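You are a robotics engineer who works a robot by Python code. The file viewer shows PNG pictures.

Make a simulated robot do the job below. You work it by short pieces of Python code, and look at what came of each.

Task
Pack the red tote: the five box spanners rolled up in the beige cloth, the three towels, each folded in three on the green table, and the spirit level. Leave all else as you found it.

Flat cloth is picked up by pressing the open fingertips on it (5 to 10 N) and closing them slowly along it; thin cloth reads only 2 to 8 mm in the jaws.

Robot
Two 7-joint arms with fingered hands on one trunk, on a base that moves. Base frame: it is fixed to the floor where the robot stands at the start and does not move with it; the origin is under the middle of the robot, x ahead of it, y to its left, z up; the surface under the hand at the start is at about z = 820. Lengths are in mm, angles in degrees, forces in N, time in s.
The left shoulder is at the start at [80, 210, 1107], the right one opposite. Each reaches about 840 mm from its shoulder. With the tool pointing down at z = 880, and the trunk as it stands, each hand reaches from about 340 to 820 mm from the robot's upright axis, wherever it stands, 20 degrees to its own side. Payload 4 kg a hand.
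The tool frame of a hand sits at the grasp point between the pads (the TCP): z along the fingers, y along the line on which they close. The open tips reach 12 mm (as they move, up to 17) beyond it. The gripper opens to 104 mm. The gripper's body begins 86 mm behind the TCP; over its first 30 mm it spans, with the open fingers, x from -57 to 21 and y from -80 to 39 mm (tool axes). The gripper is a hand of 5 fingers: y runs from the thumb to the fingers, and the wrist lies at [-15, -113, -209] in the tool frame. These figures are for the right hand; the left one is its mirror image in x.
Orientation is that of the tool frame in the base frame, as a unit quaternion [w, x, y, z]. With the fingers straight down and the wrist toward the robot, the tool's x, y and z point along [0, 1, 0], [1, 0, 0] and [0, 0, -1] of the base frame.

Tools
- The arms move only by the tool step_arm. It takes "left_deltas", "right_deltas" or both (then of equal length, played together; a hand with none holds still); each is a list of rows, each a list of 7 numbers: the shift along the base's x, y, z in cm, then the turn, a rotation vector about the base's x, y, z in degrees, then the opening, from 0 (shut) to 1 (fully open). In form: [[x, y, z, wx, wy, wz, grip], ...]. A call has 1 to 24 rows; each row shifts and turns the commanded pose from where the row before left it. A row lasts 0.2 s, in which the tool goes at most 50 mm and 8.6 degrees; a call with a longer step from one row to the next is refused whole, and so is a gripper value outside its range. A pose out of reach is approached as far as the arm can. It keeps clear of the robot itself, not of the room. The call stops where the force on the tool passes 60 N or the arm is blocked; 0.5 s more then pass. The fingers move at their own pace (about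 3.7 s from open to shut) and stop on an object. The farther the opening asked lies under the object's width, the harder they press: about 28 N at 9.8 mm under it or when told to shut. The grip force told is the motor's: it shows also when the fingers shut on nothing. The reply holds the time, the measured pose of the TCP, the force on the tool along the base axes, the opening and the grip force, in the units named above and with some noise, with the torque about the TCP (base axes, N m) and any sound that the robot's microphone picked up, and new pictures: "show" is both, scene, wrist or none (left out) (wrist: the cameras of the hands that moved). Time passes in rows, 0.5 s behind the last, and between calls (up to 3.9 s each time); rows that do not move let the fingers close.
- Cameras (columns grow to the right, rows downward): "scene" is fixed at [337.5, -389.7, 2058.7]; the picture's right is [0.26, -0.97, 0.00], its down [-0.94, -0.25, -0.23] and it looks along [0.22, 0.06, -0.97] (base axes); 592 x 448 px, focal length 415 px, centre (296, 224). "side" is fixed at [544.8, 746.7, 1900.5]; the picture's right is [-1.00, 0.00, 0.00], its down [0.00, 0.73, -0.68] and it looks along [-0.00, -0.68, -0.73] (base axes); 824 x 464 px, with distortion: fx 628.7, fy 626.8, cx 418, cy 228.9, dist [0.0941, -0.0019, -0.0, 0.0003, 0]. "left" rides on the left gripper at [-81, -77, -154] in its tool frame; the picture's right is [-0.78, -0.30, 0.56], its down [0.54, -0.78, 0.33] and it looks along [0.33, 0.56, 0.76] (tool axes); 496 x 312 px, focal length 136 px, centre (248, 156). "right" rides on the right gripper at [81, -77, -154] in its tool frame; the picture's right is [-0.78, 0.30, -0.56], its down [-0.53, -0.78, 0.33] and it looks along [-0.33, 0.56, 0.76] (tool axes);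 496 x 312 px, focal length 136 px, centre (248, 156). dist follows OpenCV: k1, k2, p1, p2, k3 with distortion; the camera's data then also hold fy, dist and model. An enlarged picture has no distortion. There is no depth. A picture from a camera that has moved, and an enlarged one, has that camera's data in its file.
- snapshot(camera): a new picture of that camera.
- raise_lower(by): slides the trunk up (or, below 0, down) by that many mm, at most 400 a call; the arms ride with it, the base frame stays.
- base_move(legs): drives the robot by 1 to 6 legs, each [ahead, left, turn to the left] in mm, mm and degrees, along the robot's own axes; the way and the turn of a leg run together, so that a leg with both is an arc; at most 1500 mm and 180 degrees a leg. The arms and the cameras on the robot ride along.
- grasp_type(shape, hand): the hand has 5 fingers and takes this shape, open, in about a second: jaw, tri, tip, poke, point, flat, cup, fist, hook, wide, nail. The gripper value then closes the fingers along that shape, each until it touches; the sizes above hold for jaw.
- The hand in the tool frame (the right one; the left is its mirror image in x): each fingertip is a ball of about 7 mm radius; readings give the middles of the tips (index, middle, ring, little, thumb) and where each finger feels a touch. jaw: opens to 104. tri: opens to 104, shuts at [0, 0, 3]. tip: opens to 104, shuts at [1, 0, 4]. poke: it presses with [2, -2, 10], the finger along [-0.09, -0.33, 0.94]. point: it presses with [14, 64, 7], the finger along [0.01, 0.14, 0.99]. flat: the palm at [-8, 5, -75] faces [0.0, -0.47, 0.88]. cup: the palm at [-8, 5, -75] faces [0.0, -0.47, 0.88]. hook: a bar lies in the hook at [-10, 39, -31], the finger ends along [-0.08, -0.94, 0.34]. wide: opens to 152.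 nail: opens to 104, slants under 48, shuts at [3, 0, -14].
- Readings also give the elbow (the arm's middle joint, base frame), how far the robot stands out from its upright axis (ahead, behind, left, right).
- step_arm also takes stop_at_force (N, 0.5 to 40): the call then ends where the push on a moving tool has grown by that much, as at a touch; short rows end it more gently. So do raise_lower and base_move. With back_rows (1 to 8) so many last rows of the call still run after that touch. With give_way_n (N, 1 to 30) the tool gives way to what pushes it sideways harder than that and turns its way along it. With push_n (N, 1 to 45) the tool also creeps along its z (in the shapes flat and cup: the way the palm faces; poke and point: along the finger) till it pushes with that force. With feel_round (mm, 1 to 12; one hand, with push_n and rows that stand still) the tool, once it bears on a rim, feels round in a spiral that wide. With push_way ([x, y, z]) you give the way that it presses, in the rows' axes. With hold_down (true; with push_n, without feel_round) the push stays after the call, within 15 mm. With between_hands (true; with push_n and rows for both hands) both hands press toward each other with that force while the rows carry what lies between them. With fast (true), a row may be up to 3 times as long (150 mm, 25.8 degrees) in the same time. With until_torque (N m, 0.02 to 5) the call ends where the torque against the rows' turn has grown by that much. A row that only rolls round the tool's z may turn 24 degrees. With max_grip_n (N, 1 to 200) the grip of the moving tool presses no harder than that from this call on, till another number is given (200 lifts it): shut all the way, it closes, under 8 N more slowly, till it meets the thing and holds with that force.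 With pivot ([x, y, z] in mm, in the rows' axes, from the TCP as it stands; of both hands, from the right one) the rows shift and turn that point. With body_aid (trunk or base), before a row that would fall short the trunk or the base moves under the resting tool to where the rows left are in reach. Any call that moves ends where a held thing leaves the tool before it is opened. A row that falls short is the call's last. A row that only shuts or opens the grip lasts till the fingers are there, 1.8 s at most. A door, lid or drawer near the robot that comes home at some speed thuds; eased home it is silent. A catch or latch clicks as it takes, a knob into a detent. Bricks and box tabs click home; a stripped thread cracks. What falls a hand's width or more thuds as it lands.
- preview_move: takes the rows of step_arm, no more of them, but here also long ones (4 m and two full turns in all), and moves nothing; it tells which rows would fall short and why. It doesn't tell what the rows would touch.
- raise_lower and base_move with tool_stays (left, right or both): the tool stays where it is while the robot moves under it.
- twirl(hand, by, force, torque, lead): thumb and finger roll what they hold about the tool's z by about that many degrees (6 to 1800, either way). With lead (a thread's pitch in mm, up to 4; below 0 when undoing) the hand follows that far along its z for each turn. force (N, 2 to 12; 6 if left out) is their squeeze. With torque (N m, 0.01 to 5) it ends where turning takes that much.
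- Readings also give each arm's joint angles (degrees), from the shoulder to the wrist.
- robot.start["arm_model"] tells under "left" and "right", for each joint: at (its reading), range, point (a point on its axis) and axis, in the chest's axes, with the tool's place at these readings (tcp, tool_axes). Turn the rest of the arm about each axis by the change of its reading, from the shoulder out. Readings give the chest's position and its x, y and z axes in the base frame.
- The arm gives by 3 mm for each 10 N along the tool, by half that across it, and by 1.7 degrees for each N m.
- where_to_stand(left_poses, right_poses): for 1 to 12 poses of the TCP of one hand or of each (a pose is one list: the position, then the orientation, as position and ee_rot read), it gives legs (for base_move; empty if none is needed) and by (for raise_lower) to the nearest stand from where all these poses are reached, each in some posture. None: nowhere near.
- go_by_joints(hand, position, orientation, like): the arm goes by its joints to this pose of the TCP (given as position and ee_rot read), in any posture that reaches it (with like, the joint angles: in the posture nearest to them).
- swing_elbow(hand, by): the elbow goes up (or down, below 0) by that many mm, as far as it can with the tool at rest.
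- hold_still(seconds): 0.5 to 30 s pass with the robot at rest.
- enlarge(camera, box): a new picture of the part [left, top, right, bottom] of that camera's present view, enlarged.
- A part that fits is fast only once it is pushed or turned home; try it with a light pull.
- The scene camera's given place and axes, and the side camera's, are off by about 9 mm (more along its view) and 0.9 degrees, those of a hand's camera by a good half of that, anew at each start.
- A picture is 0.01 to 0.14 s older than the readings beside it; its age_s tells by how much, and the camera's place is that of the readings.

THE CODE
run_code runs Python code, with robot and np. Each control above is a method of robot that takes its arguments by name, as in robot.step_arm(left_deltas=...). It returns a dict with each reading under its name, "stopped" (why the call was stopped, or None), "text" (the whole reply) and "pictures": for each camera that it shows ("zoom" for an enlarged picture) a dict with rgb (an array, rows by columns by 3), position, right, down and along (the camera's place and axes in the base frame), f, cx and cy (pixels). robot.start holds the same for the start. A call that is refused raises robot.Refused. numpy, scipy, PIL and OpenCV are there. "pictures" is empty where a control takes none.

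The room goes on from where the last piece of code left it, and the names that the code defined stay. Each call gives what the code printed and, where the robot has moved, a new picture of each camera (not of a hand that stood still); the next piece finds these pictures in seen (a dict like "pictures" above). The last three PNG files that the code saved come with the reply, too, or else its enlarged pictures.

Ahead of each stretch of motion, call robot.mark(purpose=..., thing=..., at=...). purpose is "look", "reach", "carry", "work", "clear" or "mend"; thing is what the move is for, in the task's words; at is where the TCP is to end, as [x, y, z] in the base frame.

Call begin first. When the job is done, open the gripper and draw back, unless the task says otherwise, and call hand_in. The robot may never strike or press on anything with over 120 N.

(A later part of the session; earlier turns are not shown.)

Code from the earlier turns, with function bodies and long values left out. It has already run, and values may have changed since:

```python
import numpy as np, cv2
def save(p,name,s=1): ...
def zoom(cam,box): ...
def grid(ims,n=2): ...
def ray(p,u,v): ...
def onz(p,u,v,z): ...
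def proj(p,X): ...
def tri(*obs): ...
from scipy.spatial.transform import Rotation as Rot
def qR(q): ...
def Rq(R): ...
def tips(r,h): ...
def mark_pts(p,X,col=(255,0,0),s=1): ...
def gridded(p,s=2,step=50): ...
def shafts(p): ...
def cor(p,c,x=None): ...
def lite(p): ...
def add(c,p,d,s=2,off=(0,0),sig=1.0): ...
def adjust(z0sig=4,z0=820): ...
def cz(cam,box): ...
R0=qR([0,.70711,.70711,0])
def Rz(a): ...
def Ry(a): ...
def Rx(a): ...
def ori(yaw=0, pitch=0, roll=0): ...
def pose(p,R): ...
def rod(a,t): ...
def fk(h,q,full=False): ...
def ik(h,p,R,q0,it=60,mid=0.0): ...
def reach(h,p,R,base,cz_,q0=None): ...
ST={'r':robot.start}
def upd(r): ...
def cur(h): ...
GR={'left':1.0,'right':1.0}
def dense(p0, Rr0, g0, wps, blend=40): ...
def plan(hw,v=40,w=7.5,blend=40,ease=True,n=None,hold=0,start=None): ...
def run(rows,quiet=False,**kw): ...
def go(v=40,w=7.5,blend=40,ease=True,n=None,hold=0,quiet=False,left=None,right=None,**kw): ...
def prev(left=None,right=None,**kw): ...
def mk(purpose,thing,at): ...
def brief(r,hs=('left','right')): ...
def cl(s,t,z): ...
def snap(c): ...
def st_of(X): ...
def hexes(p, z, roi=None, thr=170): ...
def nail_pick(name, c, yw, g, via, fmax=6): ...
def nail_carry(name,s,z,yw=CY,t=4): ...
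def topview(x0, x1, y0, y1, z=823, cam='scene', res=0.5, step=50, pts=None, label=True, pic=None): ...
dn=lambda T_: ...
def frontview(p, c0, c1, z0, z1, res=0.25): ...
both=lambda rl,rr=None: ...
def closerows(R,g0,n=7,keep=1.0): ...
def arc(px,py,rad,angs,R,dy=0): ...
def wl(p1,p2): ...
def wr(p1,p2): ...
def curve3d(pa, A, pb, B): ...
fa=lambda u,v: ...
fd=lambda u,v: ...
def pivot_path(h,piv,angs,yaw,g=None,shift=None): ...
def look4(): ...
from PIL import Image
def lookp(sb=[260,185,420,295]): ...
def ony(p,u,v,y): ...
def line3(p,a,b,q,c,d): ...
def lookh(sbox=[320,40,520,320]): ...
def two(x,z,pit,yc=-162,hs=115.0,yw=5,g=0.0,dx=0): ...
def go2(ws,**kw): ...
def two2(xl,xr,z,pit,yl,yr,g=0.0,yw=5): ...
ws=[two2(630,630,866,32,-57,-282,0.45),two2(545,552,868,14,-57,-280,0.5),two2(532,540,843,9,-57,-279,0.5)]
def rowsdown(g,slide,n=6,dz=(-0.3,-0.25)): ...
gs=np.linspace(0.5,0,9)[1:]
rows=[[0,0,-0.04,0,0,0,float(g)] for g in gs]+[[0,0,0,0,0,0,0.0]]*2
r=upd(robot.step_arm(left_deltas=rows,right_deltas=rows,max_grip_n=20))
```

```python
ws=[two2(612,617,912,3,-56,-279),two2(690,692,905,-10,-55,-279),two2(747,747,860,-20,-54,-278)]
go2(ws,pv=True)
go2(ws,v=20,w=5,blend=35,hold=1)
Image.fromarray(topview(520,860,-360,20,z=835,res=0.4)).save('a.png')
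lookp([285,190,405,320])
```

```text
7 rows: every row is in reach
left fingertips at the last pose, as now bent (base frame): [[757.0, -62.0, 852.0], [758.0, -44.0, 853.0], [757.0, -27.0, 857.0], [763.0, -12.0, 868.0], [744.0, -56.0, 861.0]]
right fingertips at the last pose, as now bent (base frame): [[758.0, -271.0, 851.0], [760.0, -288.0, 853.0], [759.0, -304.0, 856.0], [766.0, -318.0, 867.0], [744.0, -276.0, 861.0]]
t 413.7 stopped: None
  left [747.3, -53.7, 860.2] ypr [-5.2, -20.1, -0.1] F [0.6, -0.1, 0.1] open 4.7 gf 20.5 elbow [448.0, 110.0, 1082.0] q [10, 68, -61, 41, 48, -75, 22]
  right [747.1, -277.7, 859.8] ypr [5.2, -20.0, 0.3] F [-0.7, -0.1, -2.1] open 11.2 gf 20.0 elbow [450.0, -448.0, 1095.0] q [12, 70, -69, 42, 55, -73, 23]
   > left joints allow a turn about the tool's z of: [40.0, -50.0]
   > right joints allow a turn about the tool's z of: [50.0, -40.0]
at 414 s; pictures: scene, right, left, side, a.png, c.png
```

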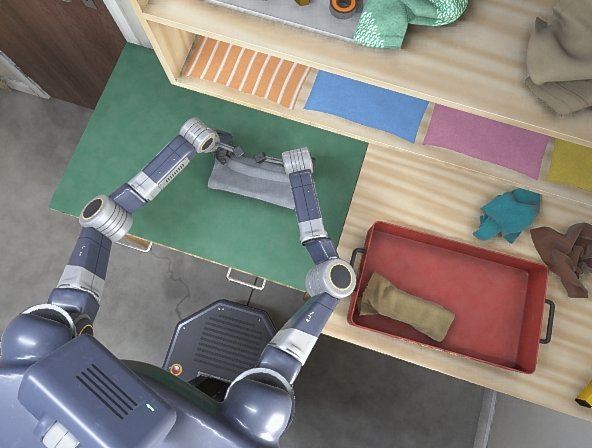

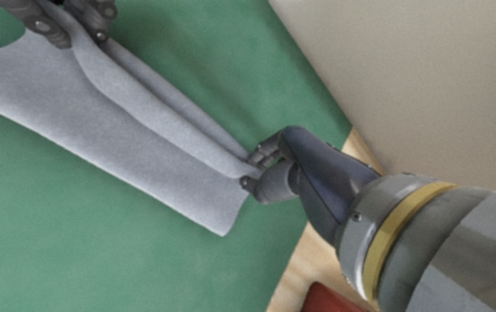

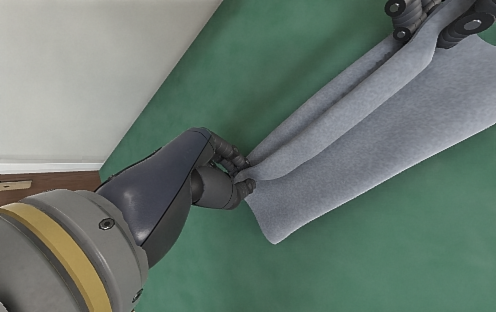

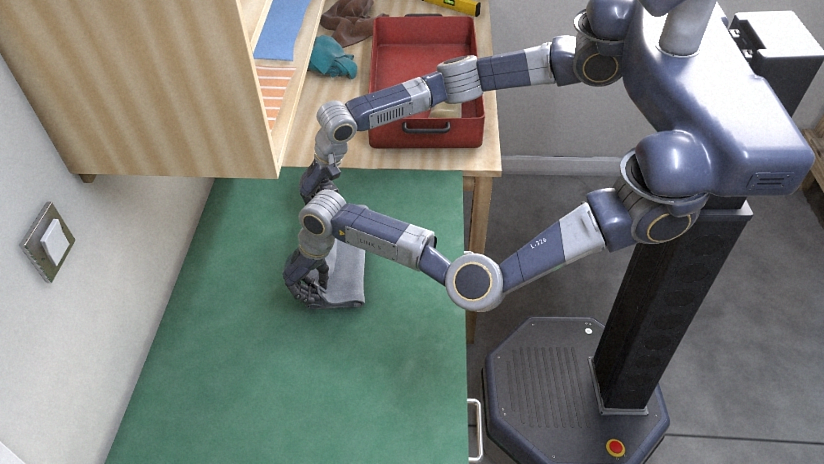

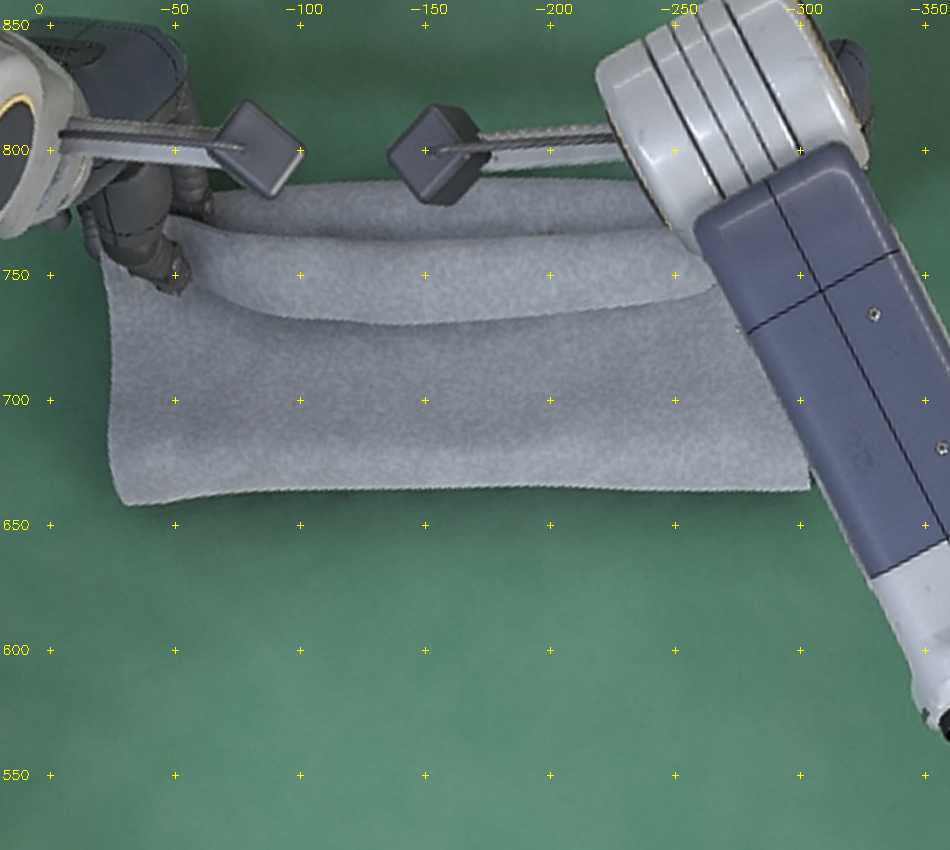

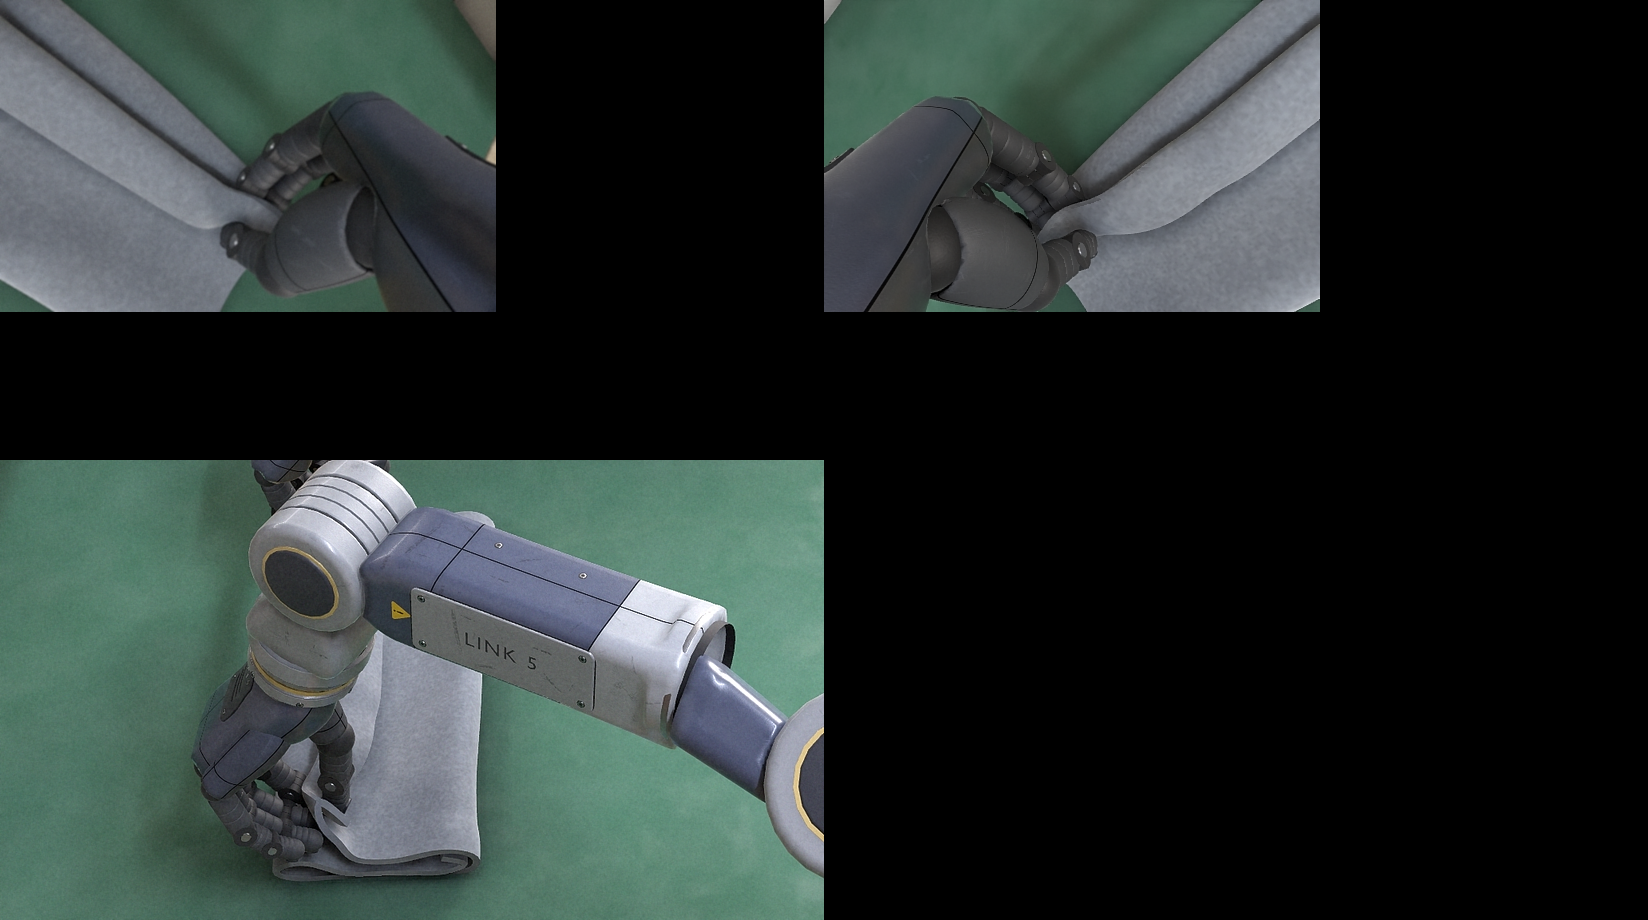

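```python
mk('clear','grey towel',[735,-278,872])
go2([two2(733,731,868,-22,-54,-278)],v=6,quiet=True)
rows=[[0.1,0,0.1,0,0,0,0.2],[0.1,0,0.2,0,0,0,0.3],[0,0,0.2,0,0,0,0.4],[0,0,0.1,0,0,0,0.42],[0,0,0,0,0,0,0.42]]
r=upd(robot.step_arm(left_deltas=rows,right_deltas=rows)); GR['left']=GR['right']=0.42; brief(r)
Image.fromarray(topview(520,860,-360,20,z=835,res=0.4)).save('a.png')
lookp([285,190,405,320])
```

```text
t 416.9 stopped: None
  left [735.5, -53.9, 873.7] ypr [-5.3, -22.0, -0.4] F [-0.9, -2.0, -1.4] open 42.0 gf 0.0 elbow [447.0, 115.0, 1084.0] q [11, 68, -60, 44, 49, -79, 22]
  right [733.8, -278.4, 873.5] ypr [5.1, -22.1, -0.1] F [-1.9, -0.7, -0.4] open 42.7 gf 0.0 elbow [450.0, -456.0, 1101.0] q [13, 72, -70, 46, 57, -77, 24]
   > left joints allow a turn about the tool's z of: [50.0, -50.0]
   > right joints allow a turn about the tool's z of: [60.0, -50.0]
at 417 s; pictures: scene, right, left, side, a.png, c.png
```

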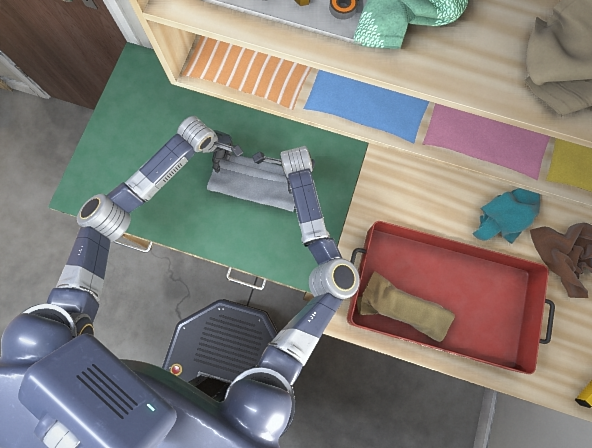

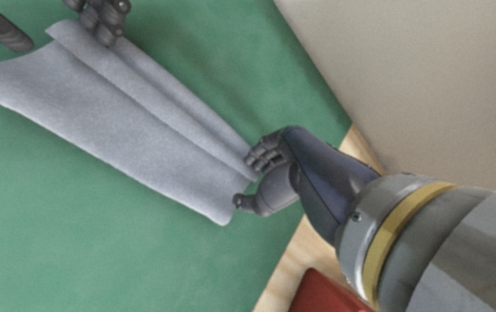

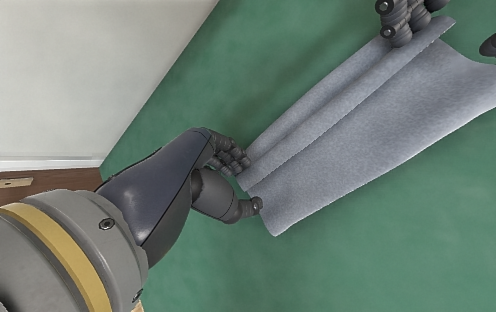

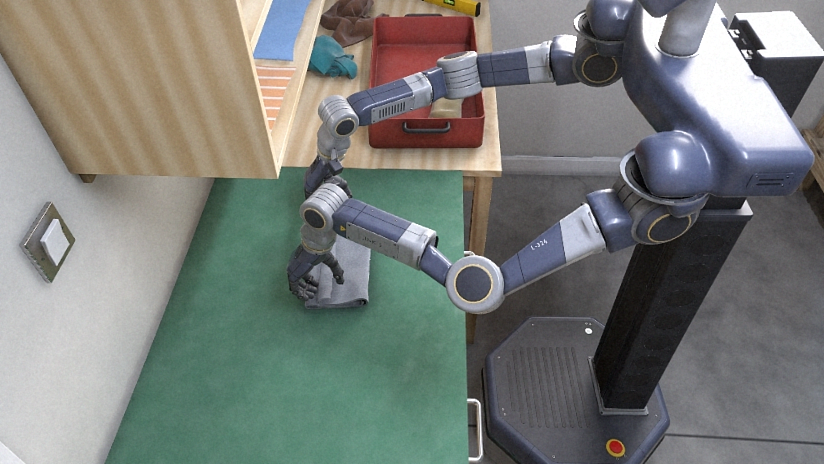

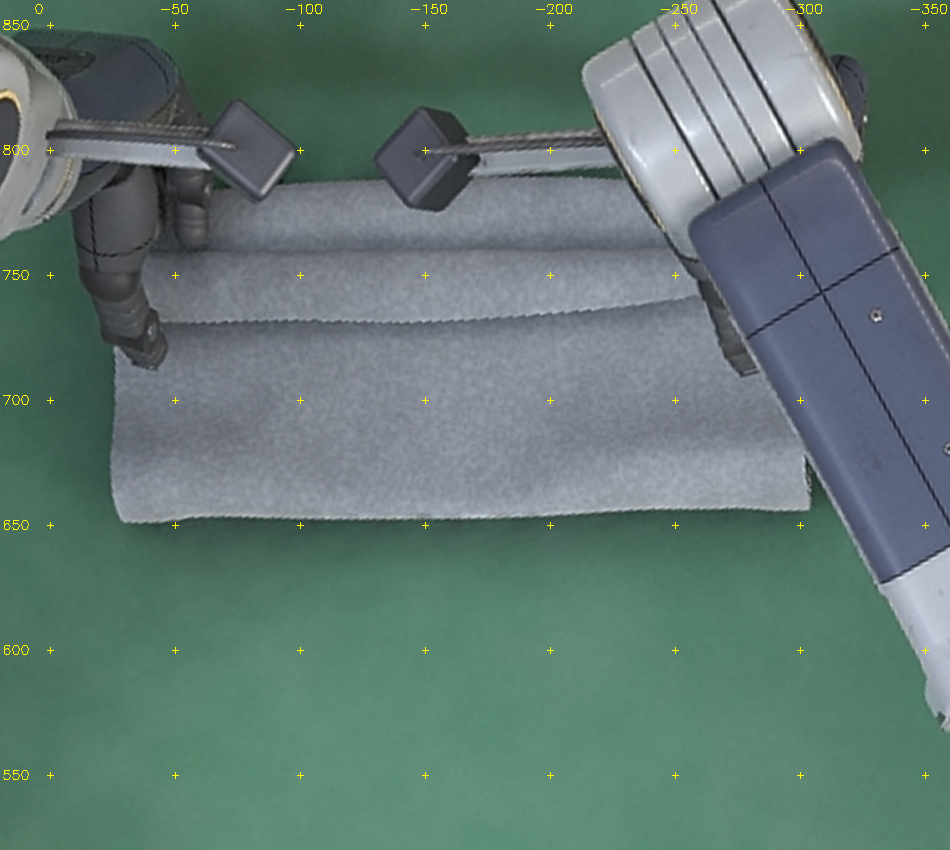

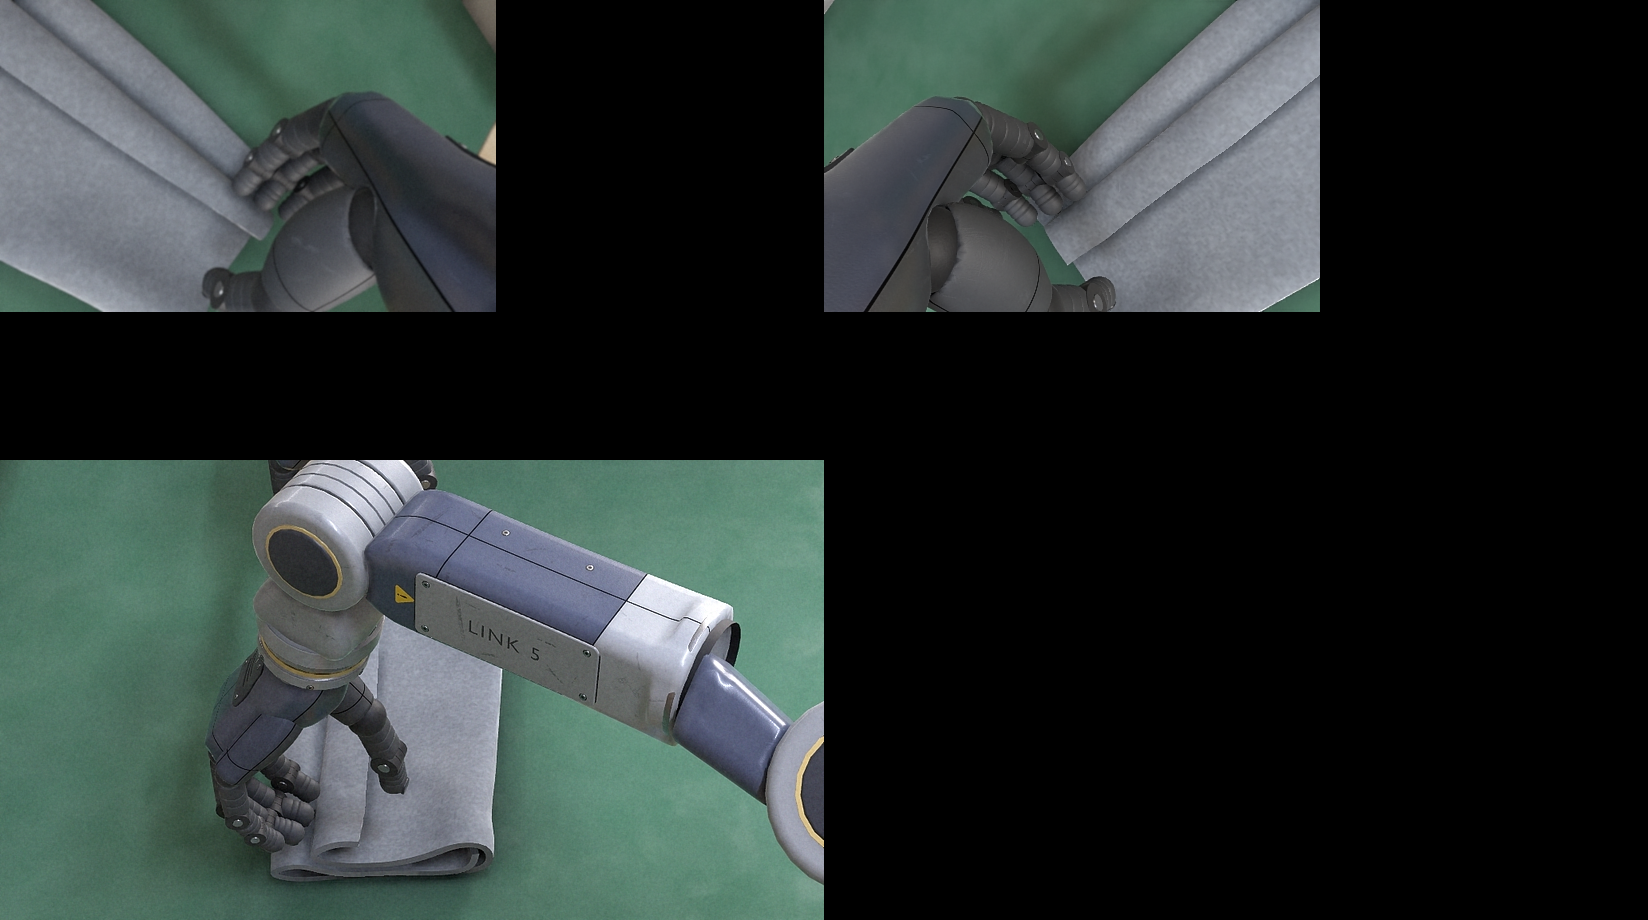

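```python
mk('work','grey towel',[823,-270,869])
ws=[two2(736,738,884,5,-62,-270,0.45),two2(734,742,865.5,35,-62,-270,0.45)]
go2(ws,v=15,w=7.5,blend=8,quiet=True)
print(tips(ST['r'],'left')[[0,4]].round(1),tips(ST['r'],'right')[[0,4]].round(1))
a=cz('left',[190,110,330,240])['rgb']; b=cz('right',[166,110,306,240])['rgb']
ws=[two2(762,768,870,35,-62,-270,0.45),two2(794,797,875,35,-60,-272,0.45),two2(822,824,869,35,-58,-274,0.45)]
go2(ws,v=12,blend=12,hold=1)
Image.fromarray(topview(520,860,-360,20,z=835,res=0.4)).save('a.png')
Image.fromarray(grid([a,b,cz('left',[190,60,430,300])['rgb'],cz('side',[285,190,405,320])['rgb']])).save('c.png')
```

```text
[[759.6 -71.1 879.7]
 [710.3 -59.8 844.4]] [[ 768.2 -261.2  880.3]
 [ 718.6 -271.9  845.5]]
t 421.7 stopped: None
  left [822.2, -57.7, 869.5] ypr [-4.7, 35.0, -0.1] F [0.5, -0.3, 1.3] open 45.4 gf 0.1 elbow [363.0, 148.0, 988.0] q [24, 45, -68, 63, -21, -30, 68]
  right [823.3, -274.2, 869.3] ypr [5.1, 34.7, -0.2] F [-1.9, 0.1, -1.3] open 46.3 gf 0.0 elbow [371.0, -489.0, 1003.0] q [26, 49, -76, 63, -19, -31, 73]
   > left joints allow a turn about the tool's z of: [120.0, -120.0]
   > right joints allow a turn about the tool's z of: [120.0, -120.0]
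at 422 s; pictures: scene, right, left, side, a.png, c.png
```

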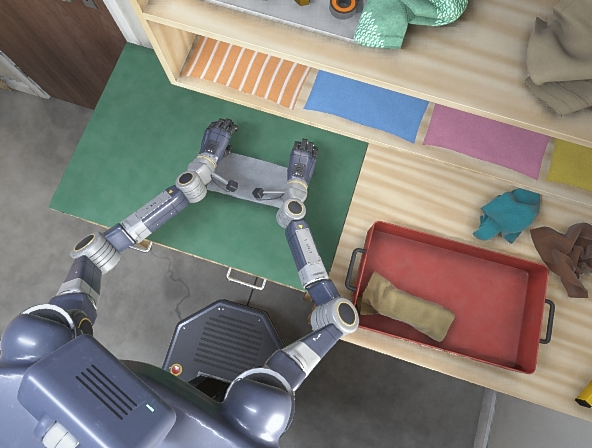

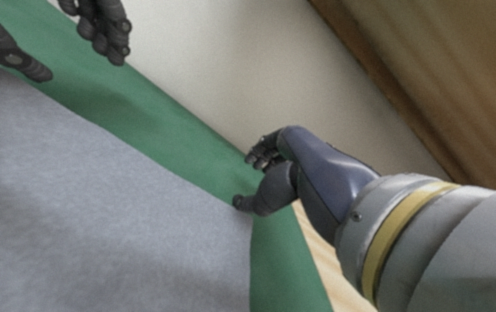

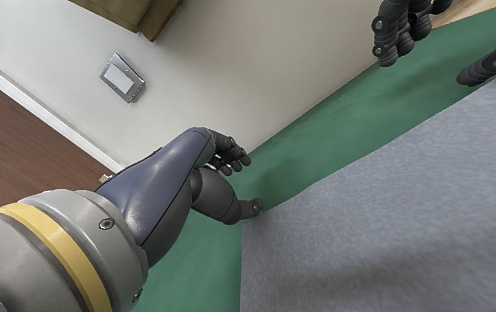

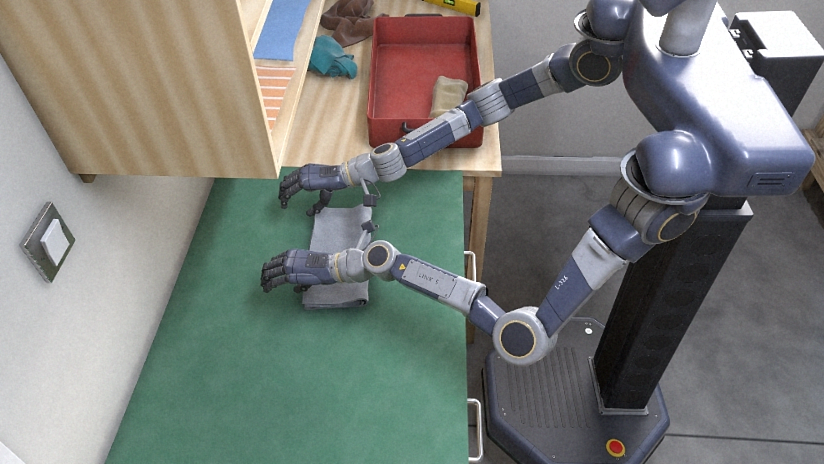

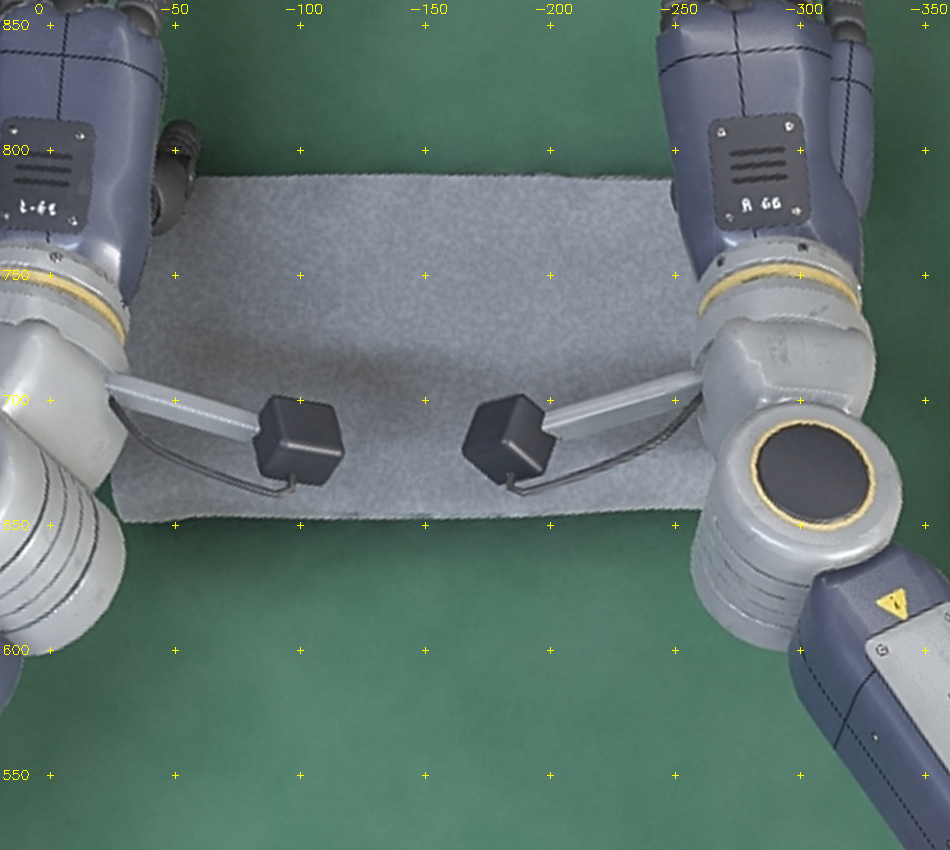

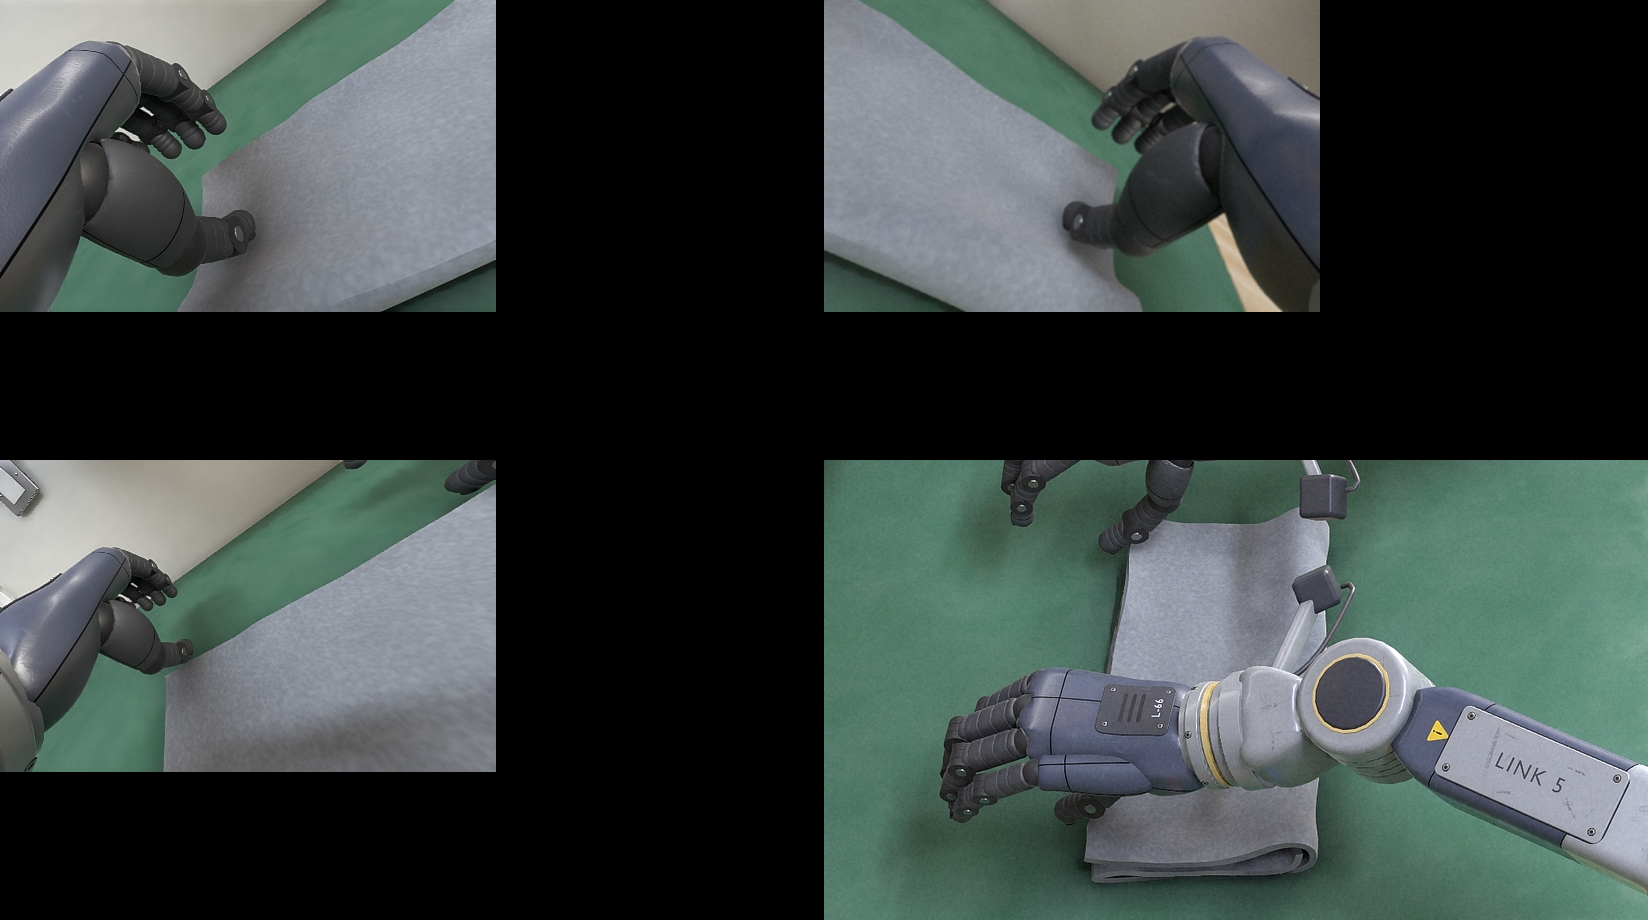

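```python
mk('reach','grey towel',[673,-268,840])
ws=[two2(812,814,886,33,-60,-272,0.45),two2(690,694,882,20,-62,-269,0.45),two2(668,673,862,17,-62,-268,0.45),two2(668,673,841,17,-62,-268,0.45)]
go2(ws,v=24,blend=15,hold=1)
r=ST['r']; print(tips(r,'left').round(1)); print(tips(r,'right').round(1))
lookp([300,190,420,320])
```

```text
t 424.0 stopped: None
  left [666.8, -62.1, 841.7] ypr [-5.2, 17.2, 0.2] F [-0.6, -0.9, 3.9] open 45.4 gf 0.0 elbow [294.0, 185.0, 962.0] q [44, 36, -85, 94, -2, -56, 50]
  right [672.8, -267.9, 842.4] ypr [4.8, 17.3, 0.1] F [-0.3, 0.6, 1.9] open 46.2 gf 0.1 elbow [316.0, -533.0, 989.0] q [44, 44, -92, 93, 0, -55, 58]
   > left_touch: [-, -, -, -, [-2.9, -33.1, 11.7]]
   > right_touch: [-, -, -, -, [3.7, -34.1, 12.0]]
   > left joints allow a turn about the tool's z of: [50.0, -160.0]
   > right joints allow a turn about the tool's z of: [160.0, -60.0]
[[695.8 -71.5 847.2]
 [697.2 -54.  846.4]
 [699.2 -37.1 850.9]
 [698.  -22.1 863.3]
 [638.1 -59.1 828.9]]
[[ 702.3 -259.1  848.1]
 [ 703.3 -276.2  848.4]
 [ 705.  -293.4  851.6]
 [ 703.6 -308.6  863.5]
 [ 644.5 -270.4  830.6]]
at 424 s; pictures: scene, right, left, side, c.png
```

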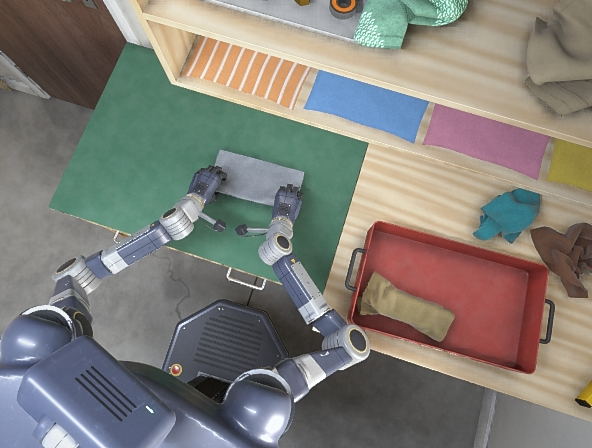

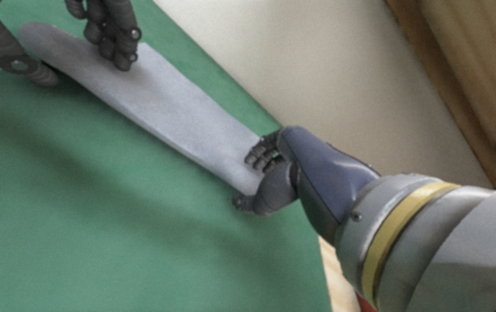

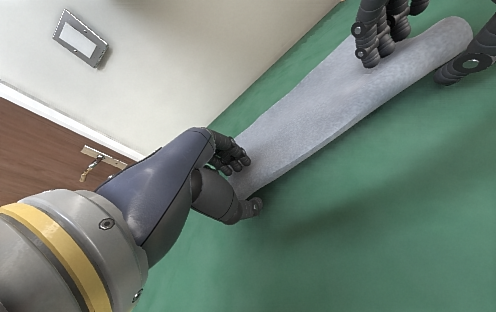

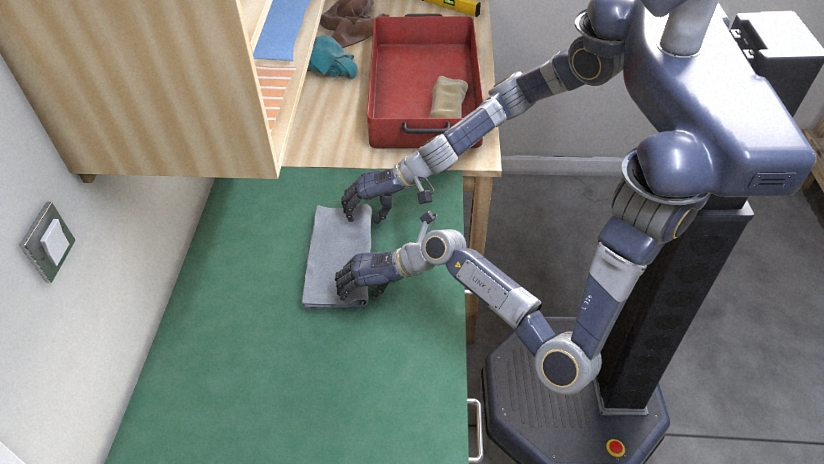

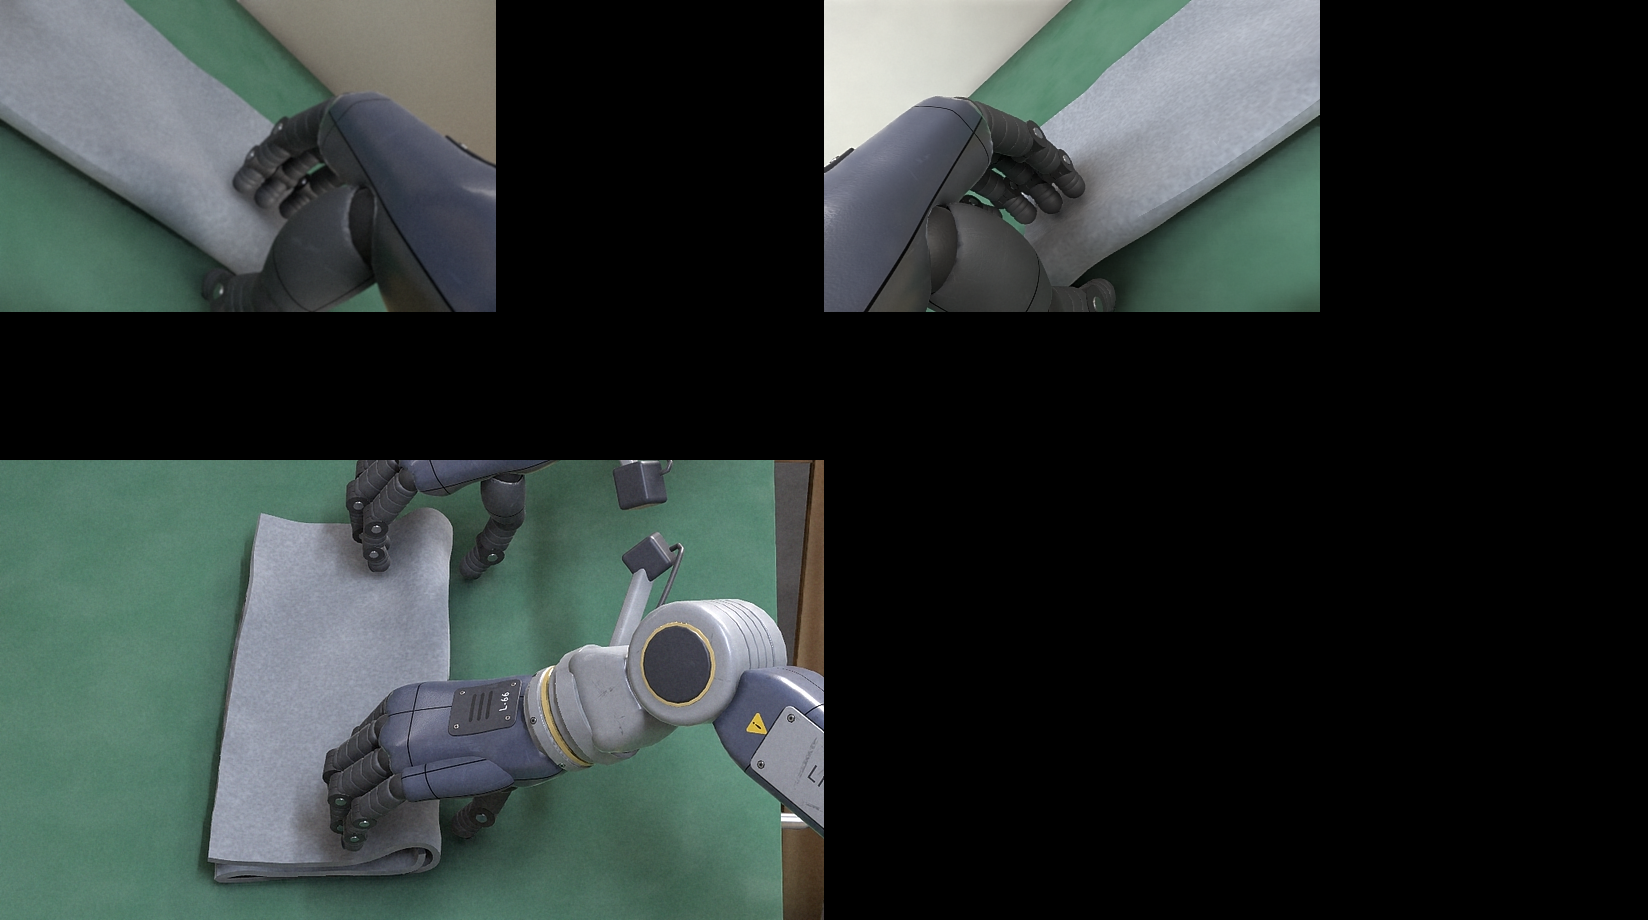

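```python
def scoop(h,g1,n,dz=16.5,adv=0.0,zth=829.8):
    # rows that close from the present opening to g1; fingertips stay (plus adv), thumb stays on the table
    p,R=cur(h); e=Rot.from_matrix(R@R0.T).as_euler('ZYX',degrees=True); yaw=e[0]; g0=GR[h]
    F=p+R@[0,g0*52+7.5,4]; out=[]; pit0=-e[1]
    for i in range(1,n+1):
        g=g0+(g1-g0)*i/n; Dh=max(g*104,13)/2+7.5
        pit=max(pit0,np.degrees(np.arcsin(min(0.6,dz/(2*Dh))))+1.5); Rn=ori(yaw,pit,0)
        pn=F+np.array([adv*i/n,0,0])-Rn@[0,Dh,4]; pn[2]=zth-(Rn@[0,-Dh,3])[2]
        out.append([float(x) for x in np.r_[(pn-p)/10,np.degrees(Rot.from_matrix(Rn@R.T).as_rotvec()),g].round(4)]); p,R=pn,Rn
    return out
rl=scoop('left',0.2,7); rr=scoop('right',0.2,7); print(np.array(rl).round(2))
r=upd(robot.step_arm(left_deltas=rl,right_deltas=rr,max_grip_n=20)); GR['left']=GR['right']=0.2; brief(r)
lookp([300,190,420,320])
```

```text
[[ 0.18 -0.02 -0.01 -0.28 -0.81 -0.06  0.41]
 [ 0.19 -0.02 -0.01 -0.11 -1.16 -0.    0.38]
 [ 0.19 -0.02 -0.01 -0.12 -1.34  0.    0.34]
 [ 0.19 -0.02 -0.01 -0.14 -1.56 -0.    0.31]
 [ 0.19 -0.02 -0.01 -0.17 -1.85  0.    0.27]
 [ 0.19 -0.02 -0.01 -0.2  -2.23  0.    0.24]
 [ 0.19 -0.02 -0.01 -0.25 -2.75 -0.    0.2 ]]
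t 425.9 stopped: None
  left [679.8, -63.7, 840.3] ypr [-5.2, 28.9, -0.0] F [-1.3, -0.2, 0.7] open 18.6 gf 2.0 elbow [257.0, 170.0, 940.0] q [50, 29, -89, 92, -21, -43, 57]
  right [686.2, -266.8, 840.1] ypr [4.8, 28.6, 0.0] F [0.7, 1.3, 1.4] open 17.8 gf 1.8 elbow [285.0, -522.0, 965.0] q [49, 37, -95, 91, -20, -45, 67]
   > left joints allow a turn about the tool's z of: [340.0, -180.0]
   > right joints allow a turn about the tool's z of: [160.0, -330.0]
at 426 s; pictures: scene, right, left, side, c.png
```

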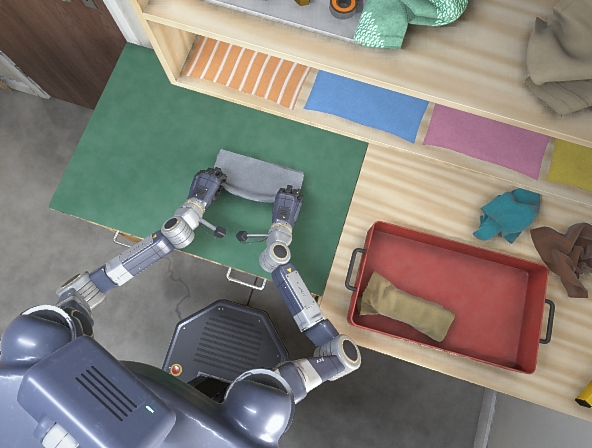

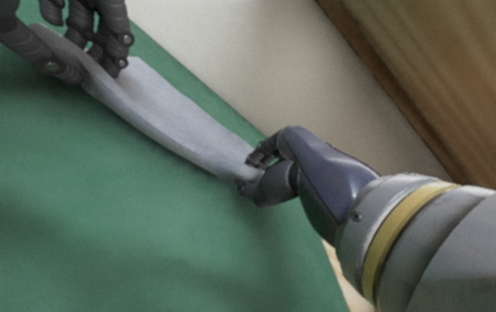

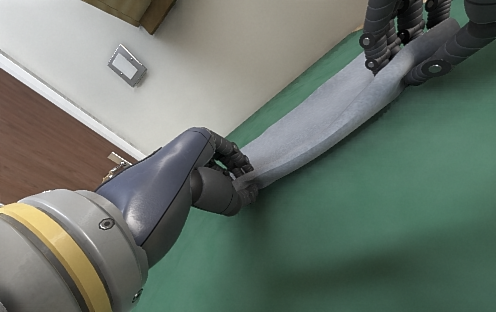

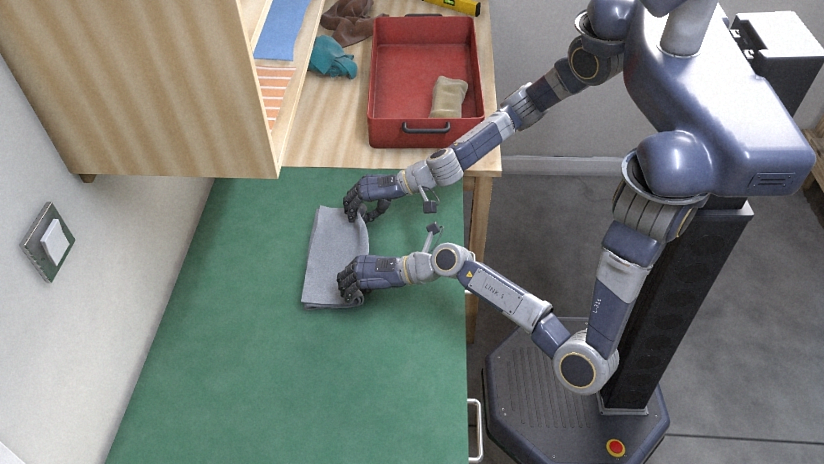

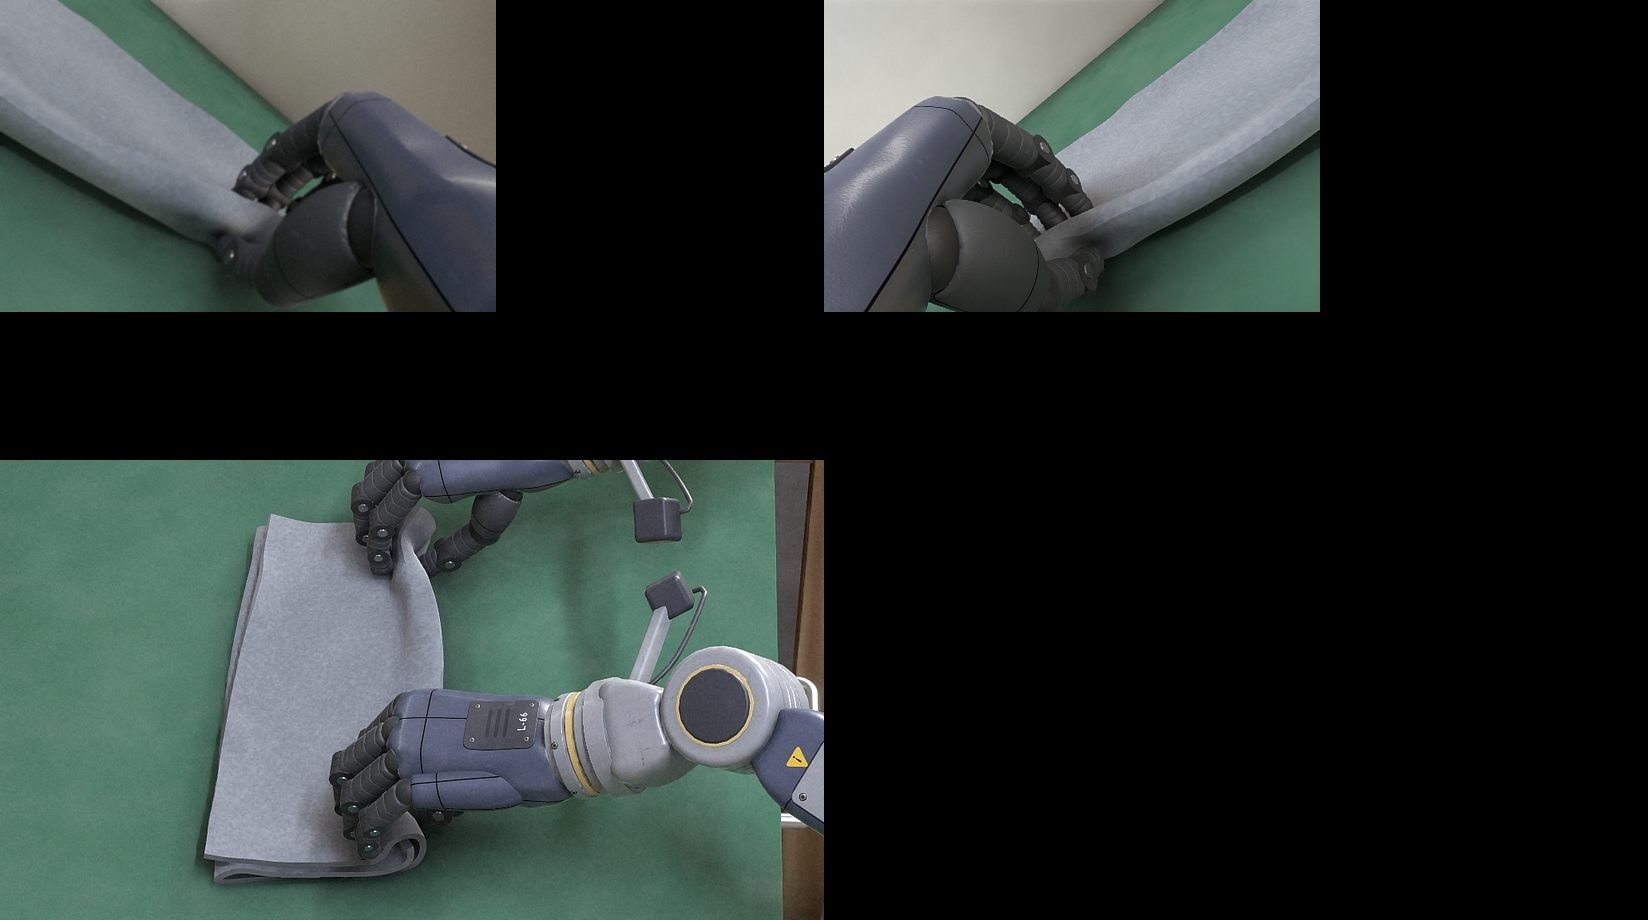

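```python
rows=[[0.1,0,0.05,0,-1,0,0.1],[0.1,0,0.05,0,-1,0,0.0],[0,0,0,0,0,0,0.0]]
r=upd(robot.step_arm(left_deltas=rows,right_deltas=rows,max_grip_n=20)); GR['left']=GR['right']=0.0; brief(r)
mk('carry','grey towel',[620,-267,1085])
ws=[two2(705,708,895,26,-63,-267),two2(700,700,990,22,-63,-267),two2(640,640,1085,20,-63,-267)]
go2(ws,v=26,blend=30,hold=2)
Image.fromarray(grid([snap('left')['rgb'],snap('right')['rgb'],cz('side',[320,90,460,270])['rgb'],cz('scene',[170,130,330,250])['rgb']])).save('b.png')
```

```text
t 427.1 stopped: None
  left [682.7, -64.2, 841.5] ypr [-5.3, 30.5, 0.1] F [-0.9, -1.4, 2.1] open 10.6 gf 19.9 elbow [253.0, 166.0, 937.0] q [50, 27, -89, 91, -25, -41, 58]
  right [688.3, -266.8, 840.4] ypr [4.9, 30.7, -0.2] F [0.2, 0.0, -1.6] open 10.0 gf 20.2 elbow [278.0, -518.0, 960.0] q [50, 35, -95, 90, -24, -43, 68]
   > left joints allow a turn about the tool's z of: [330.0, -190.0]
   > right joints allow a turn about the tool's z of: [190.0, -330.0]
t 430.2 stopped: None
  left [640.1, -62.5, 1084.6] ypr [-4.8, 20.5, -0.0] F [2.5, -0.3, 2.1] open 4.7 gf 19.9 elbow [397.0, 203.0, 1065.0] q [32, 64, -61, 114, 24, -91, 48]
  right [639.9, -266.9, 1085.2] ypr [5.1, 20.3, -0.2] F [1.0, 0.9, -0.5] open 6.2 gf 20.5 elbow [396.0, -553.0, 1098.0] q [36, 71, -67, 114, 30, -88, 54]
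   > left_mean force: [2.6, 0.2, 1.48]
   > right_mean force: [0.67, 0.88, -0.64]
   > left joints allow a turn about the tool's z of: [220.0, -110.0]
   > right joints allow a turn about the tool's z of: [40.0, -220.0]
at 432 s; pictures: scene, right, left, side, b.png
```

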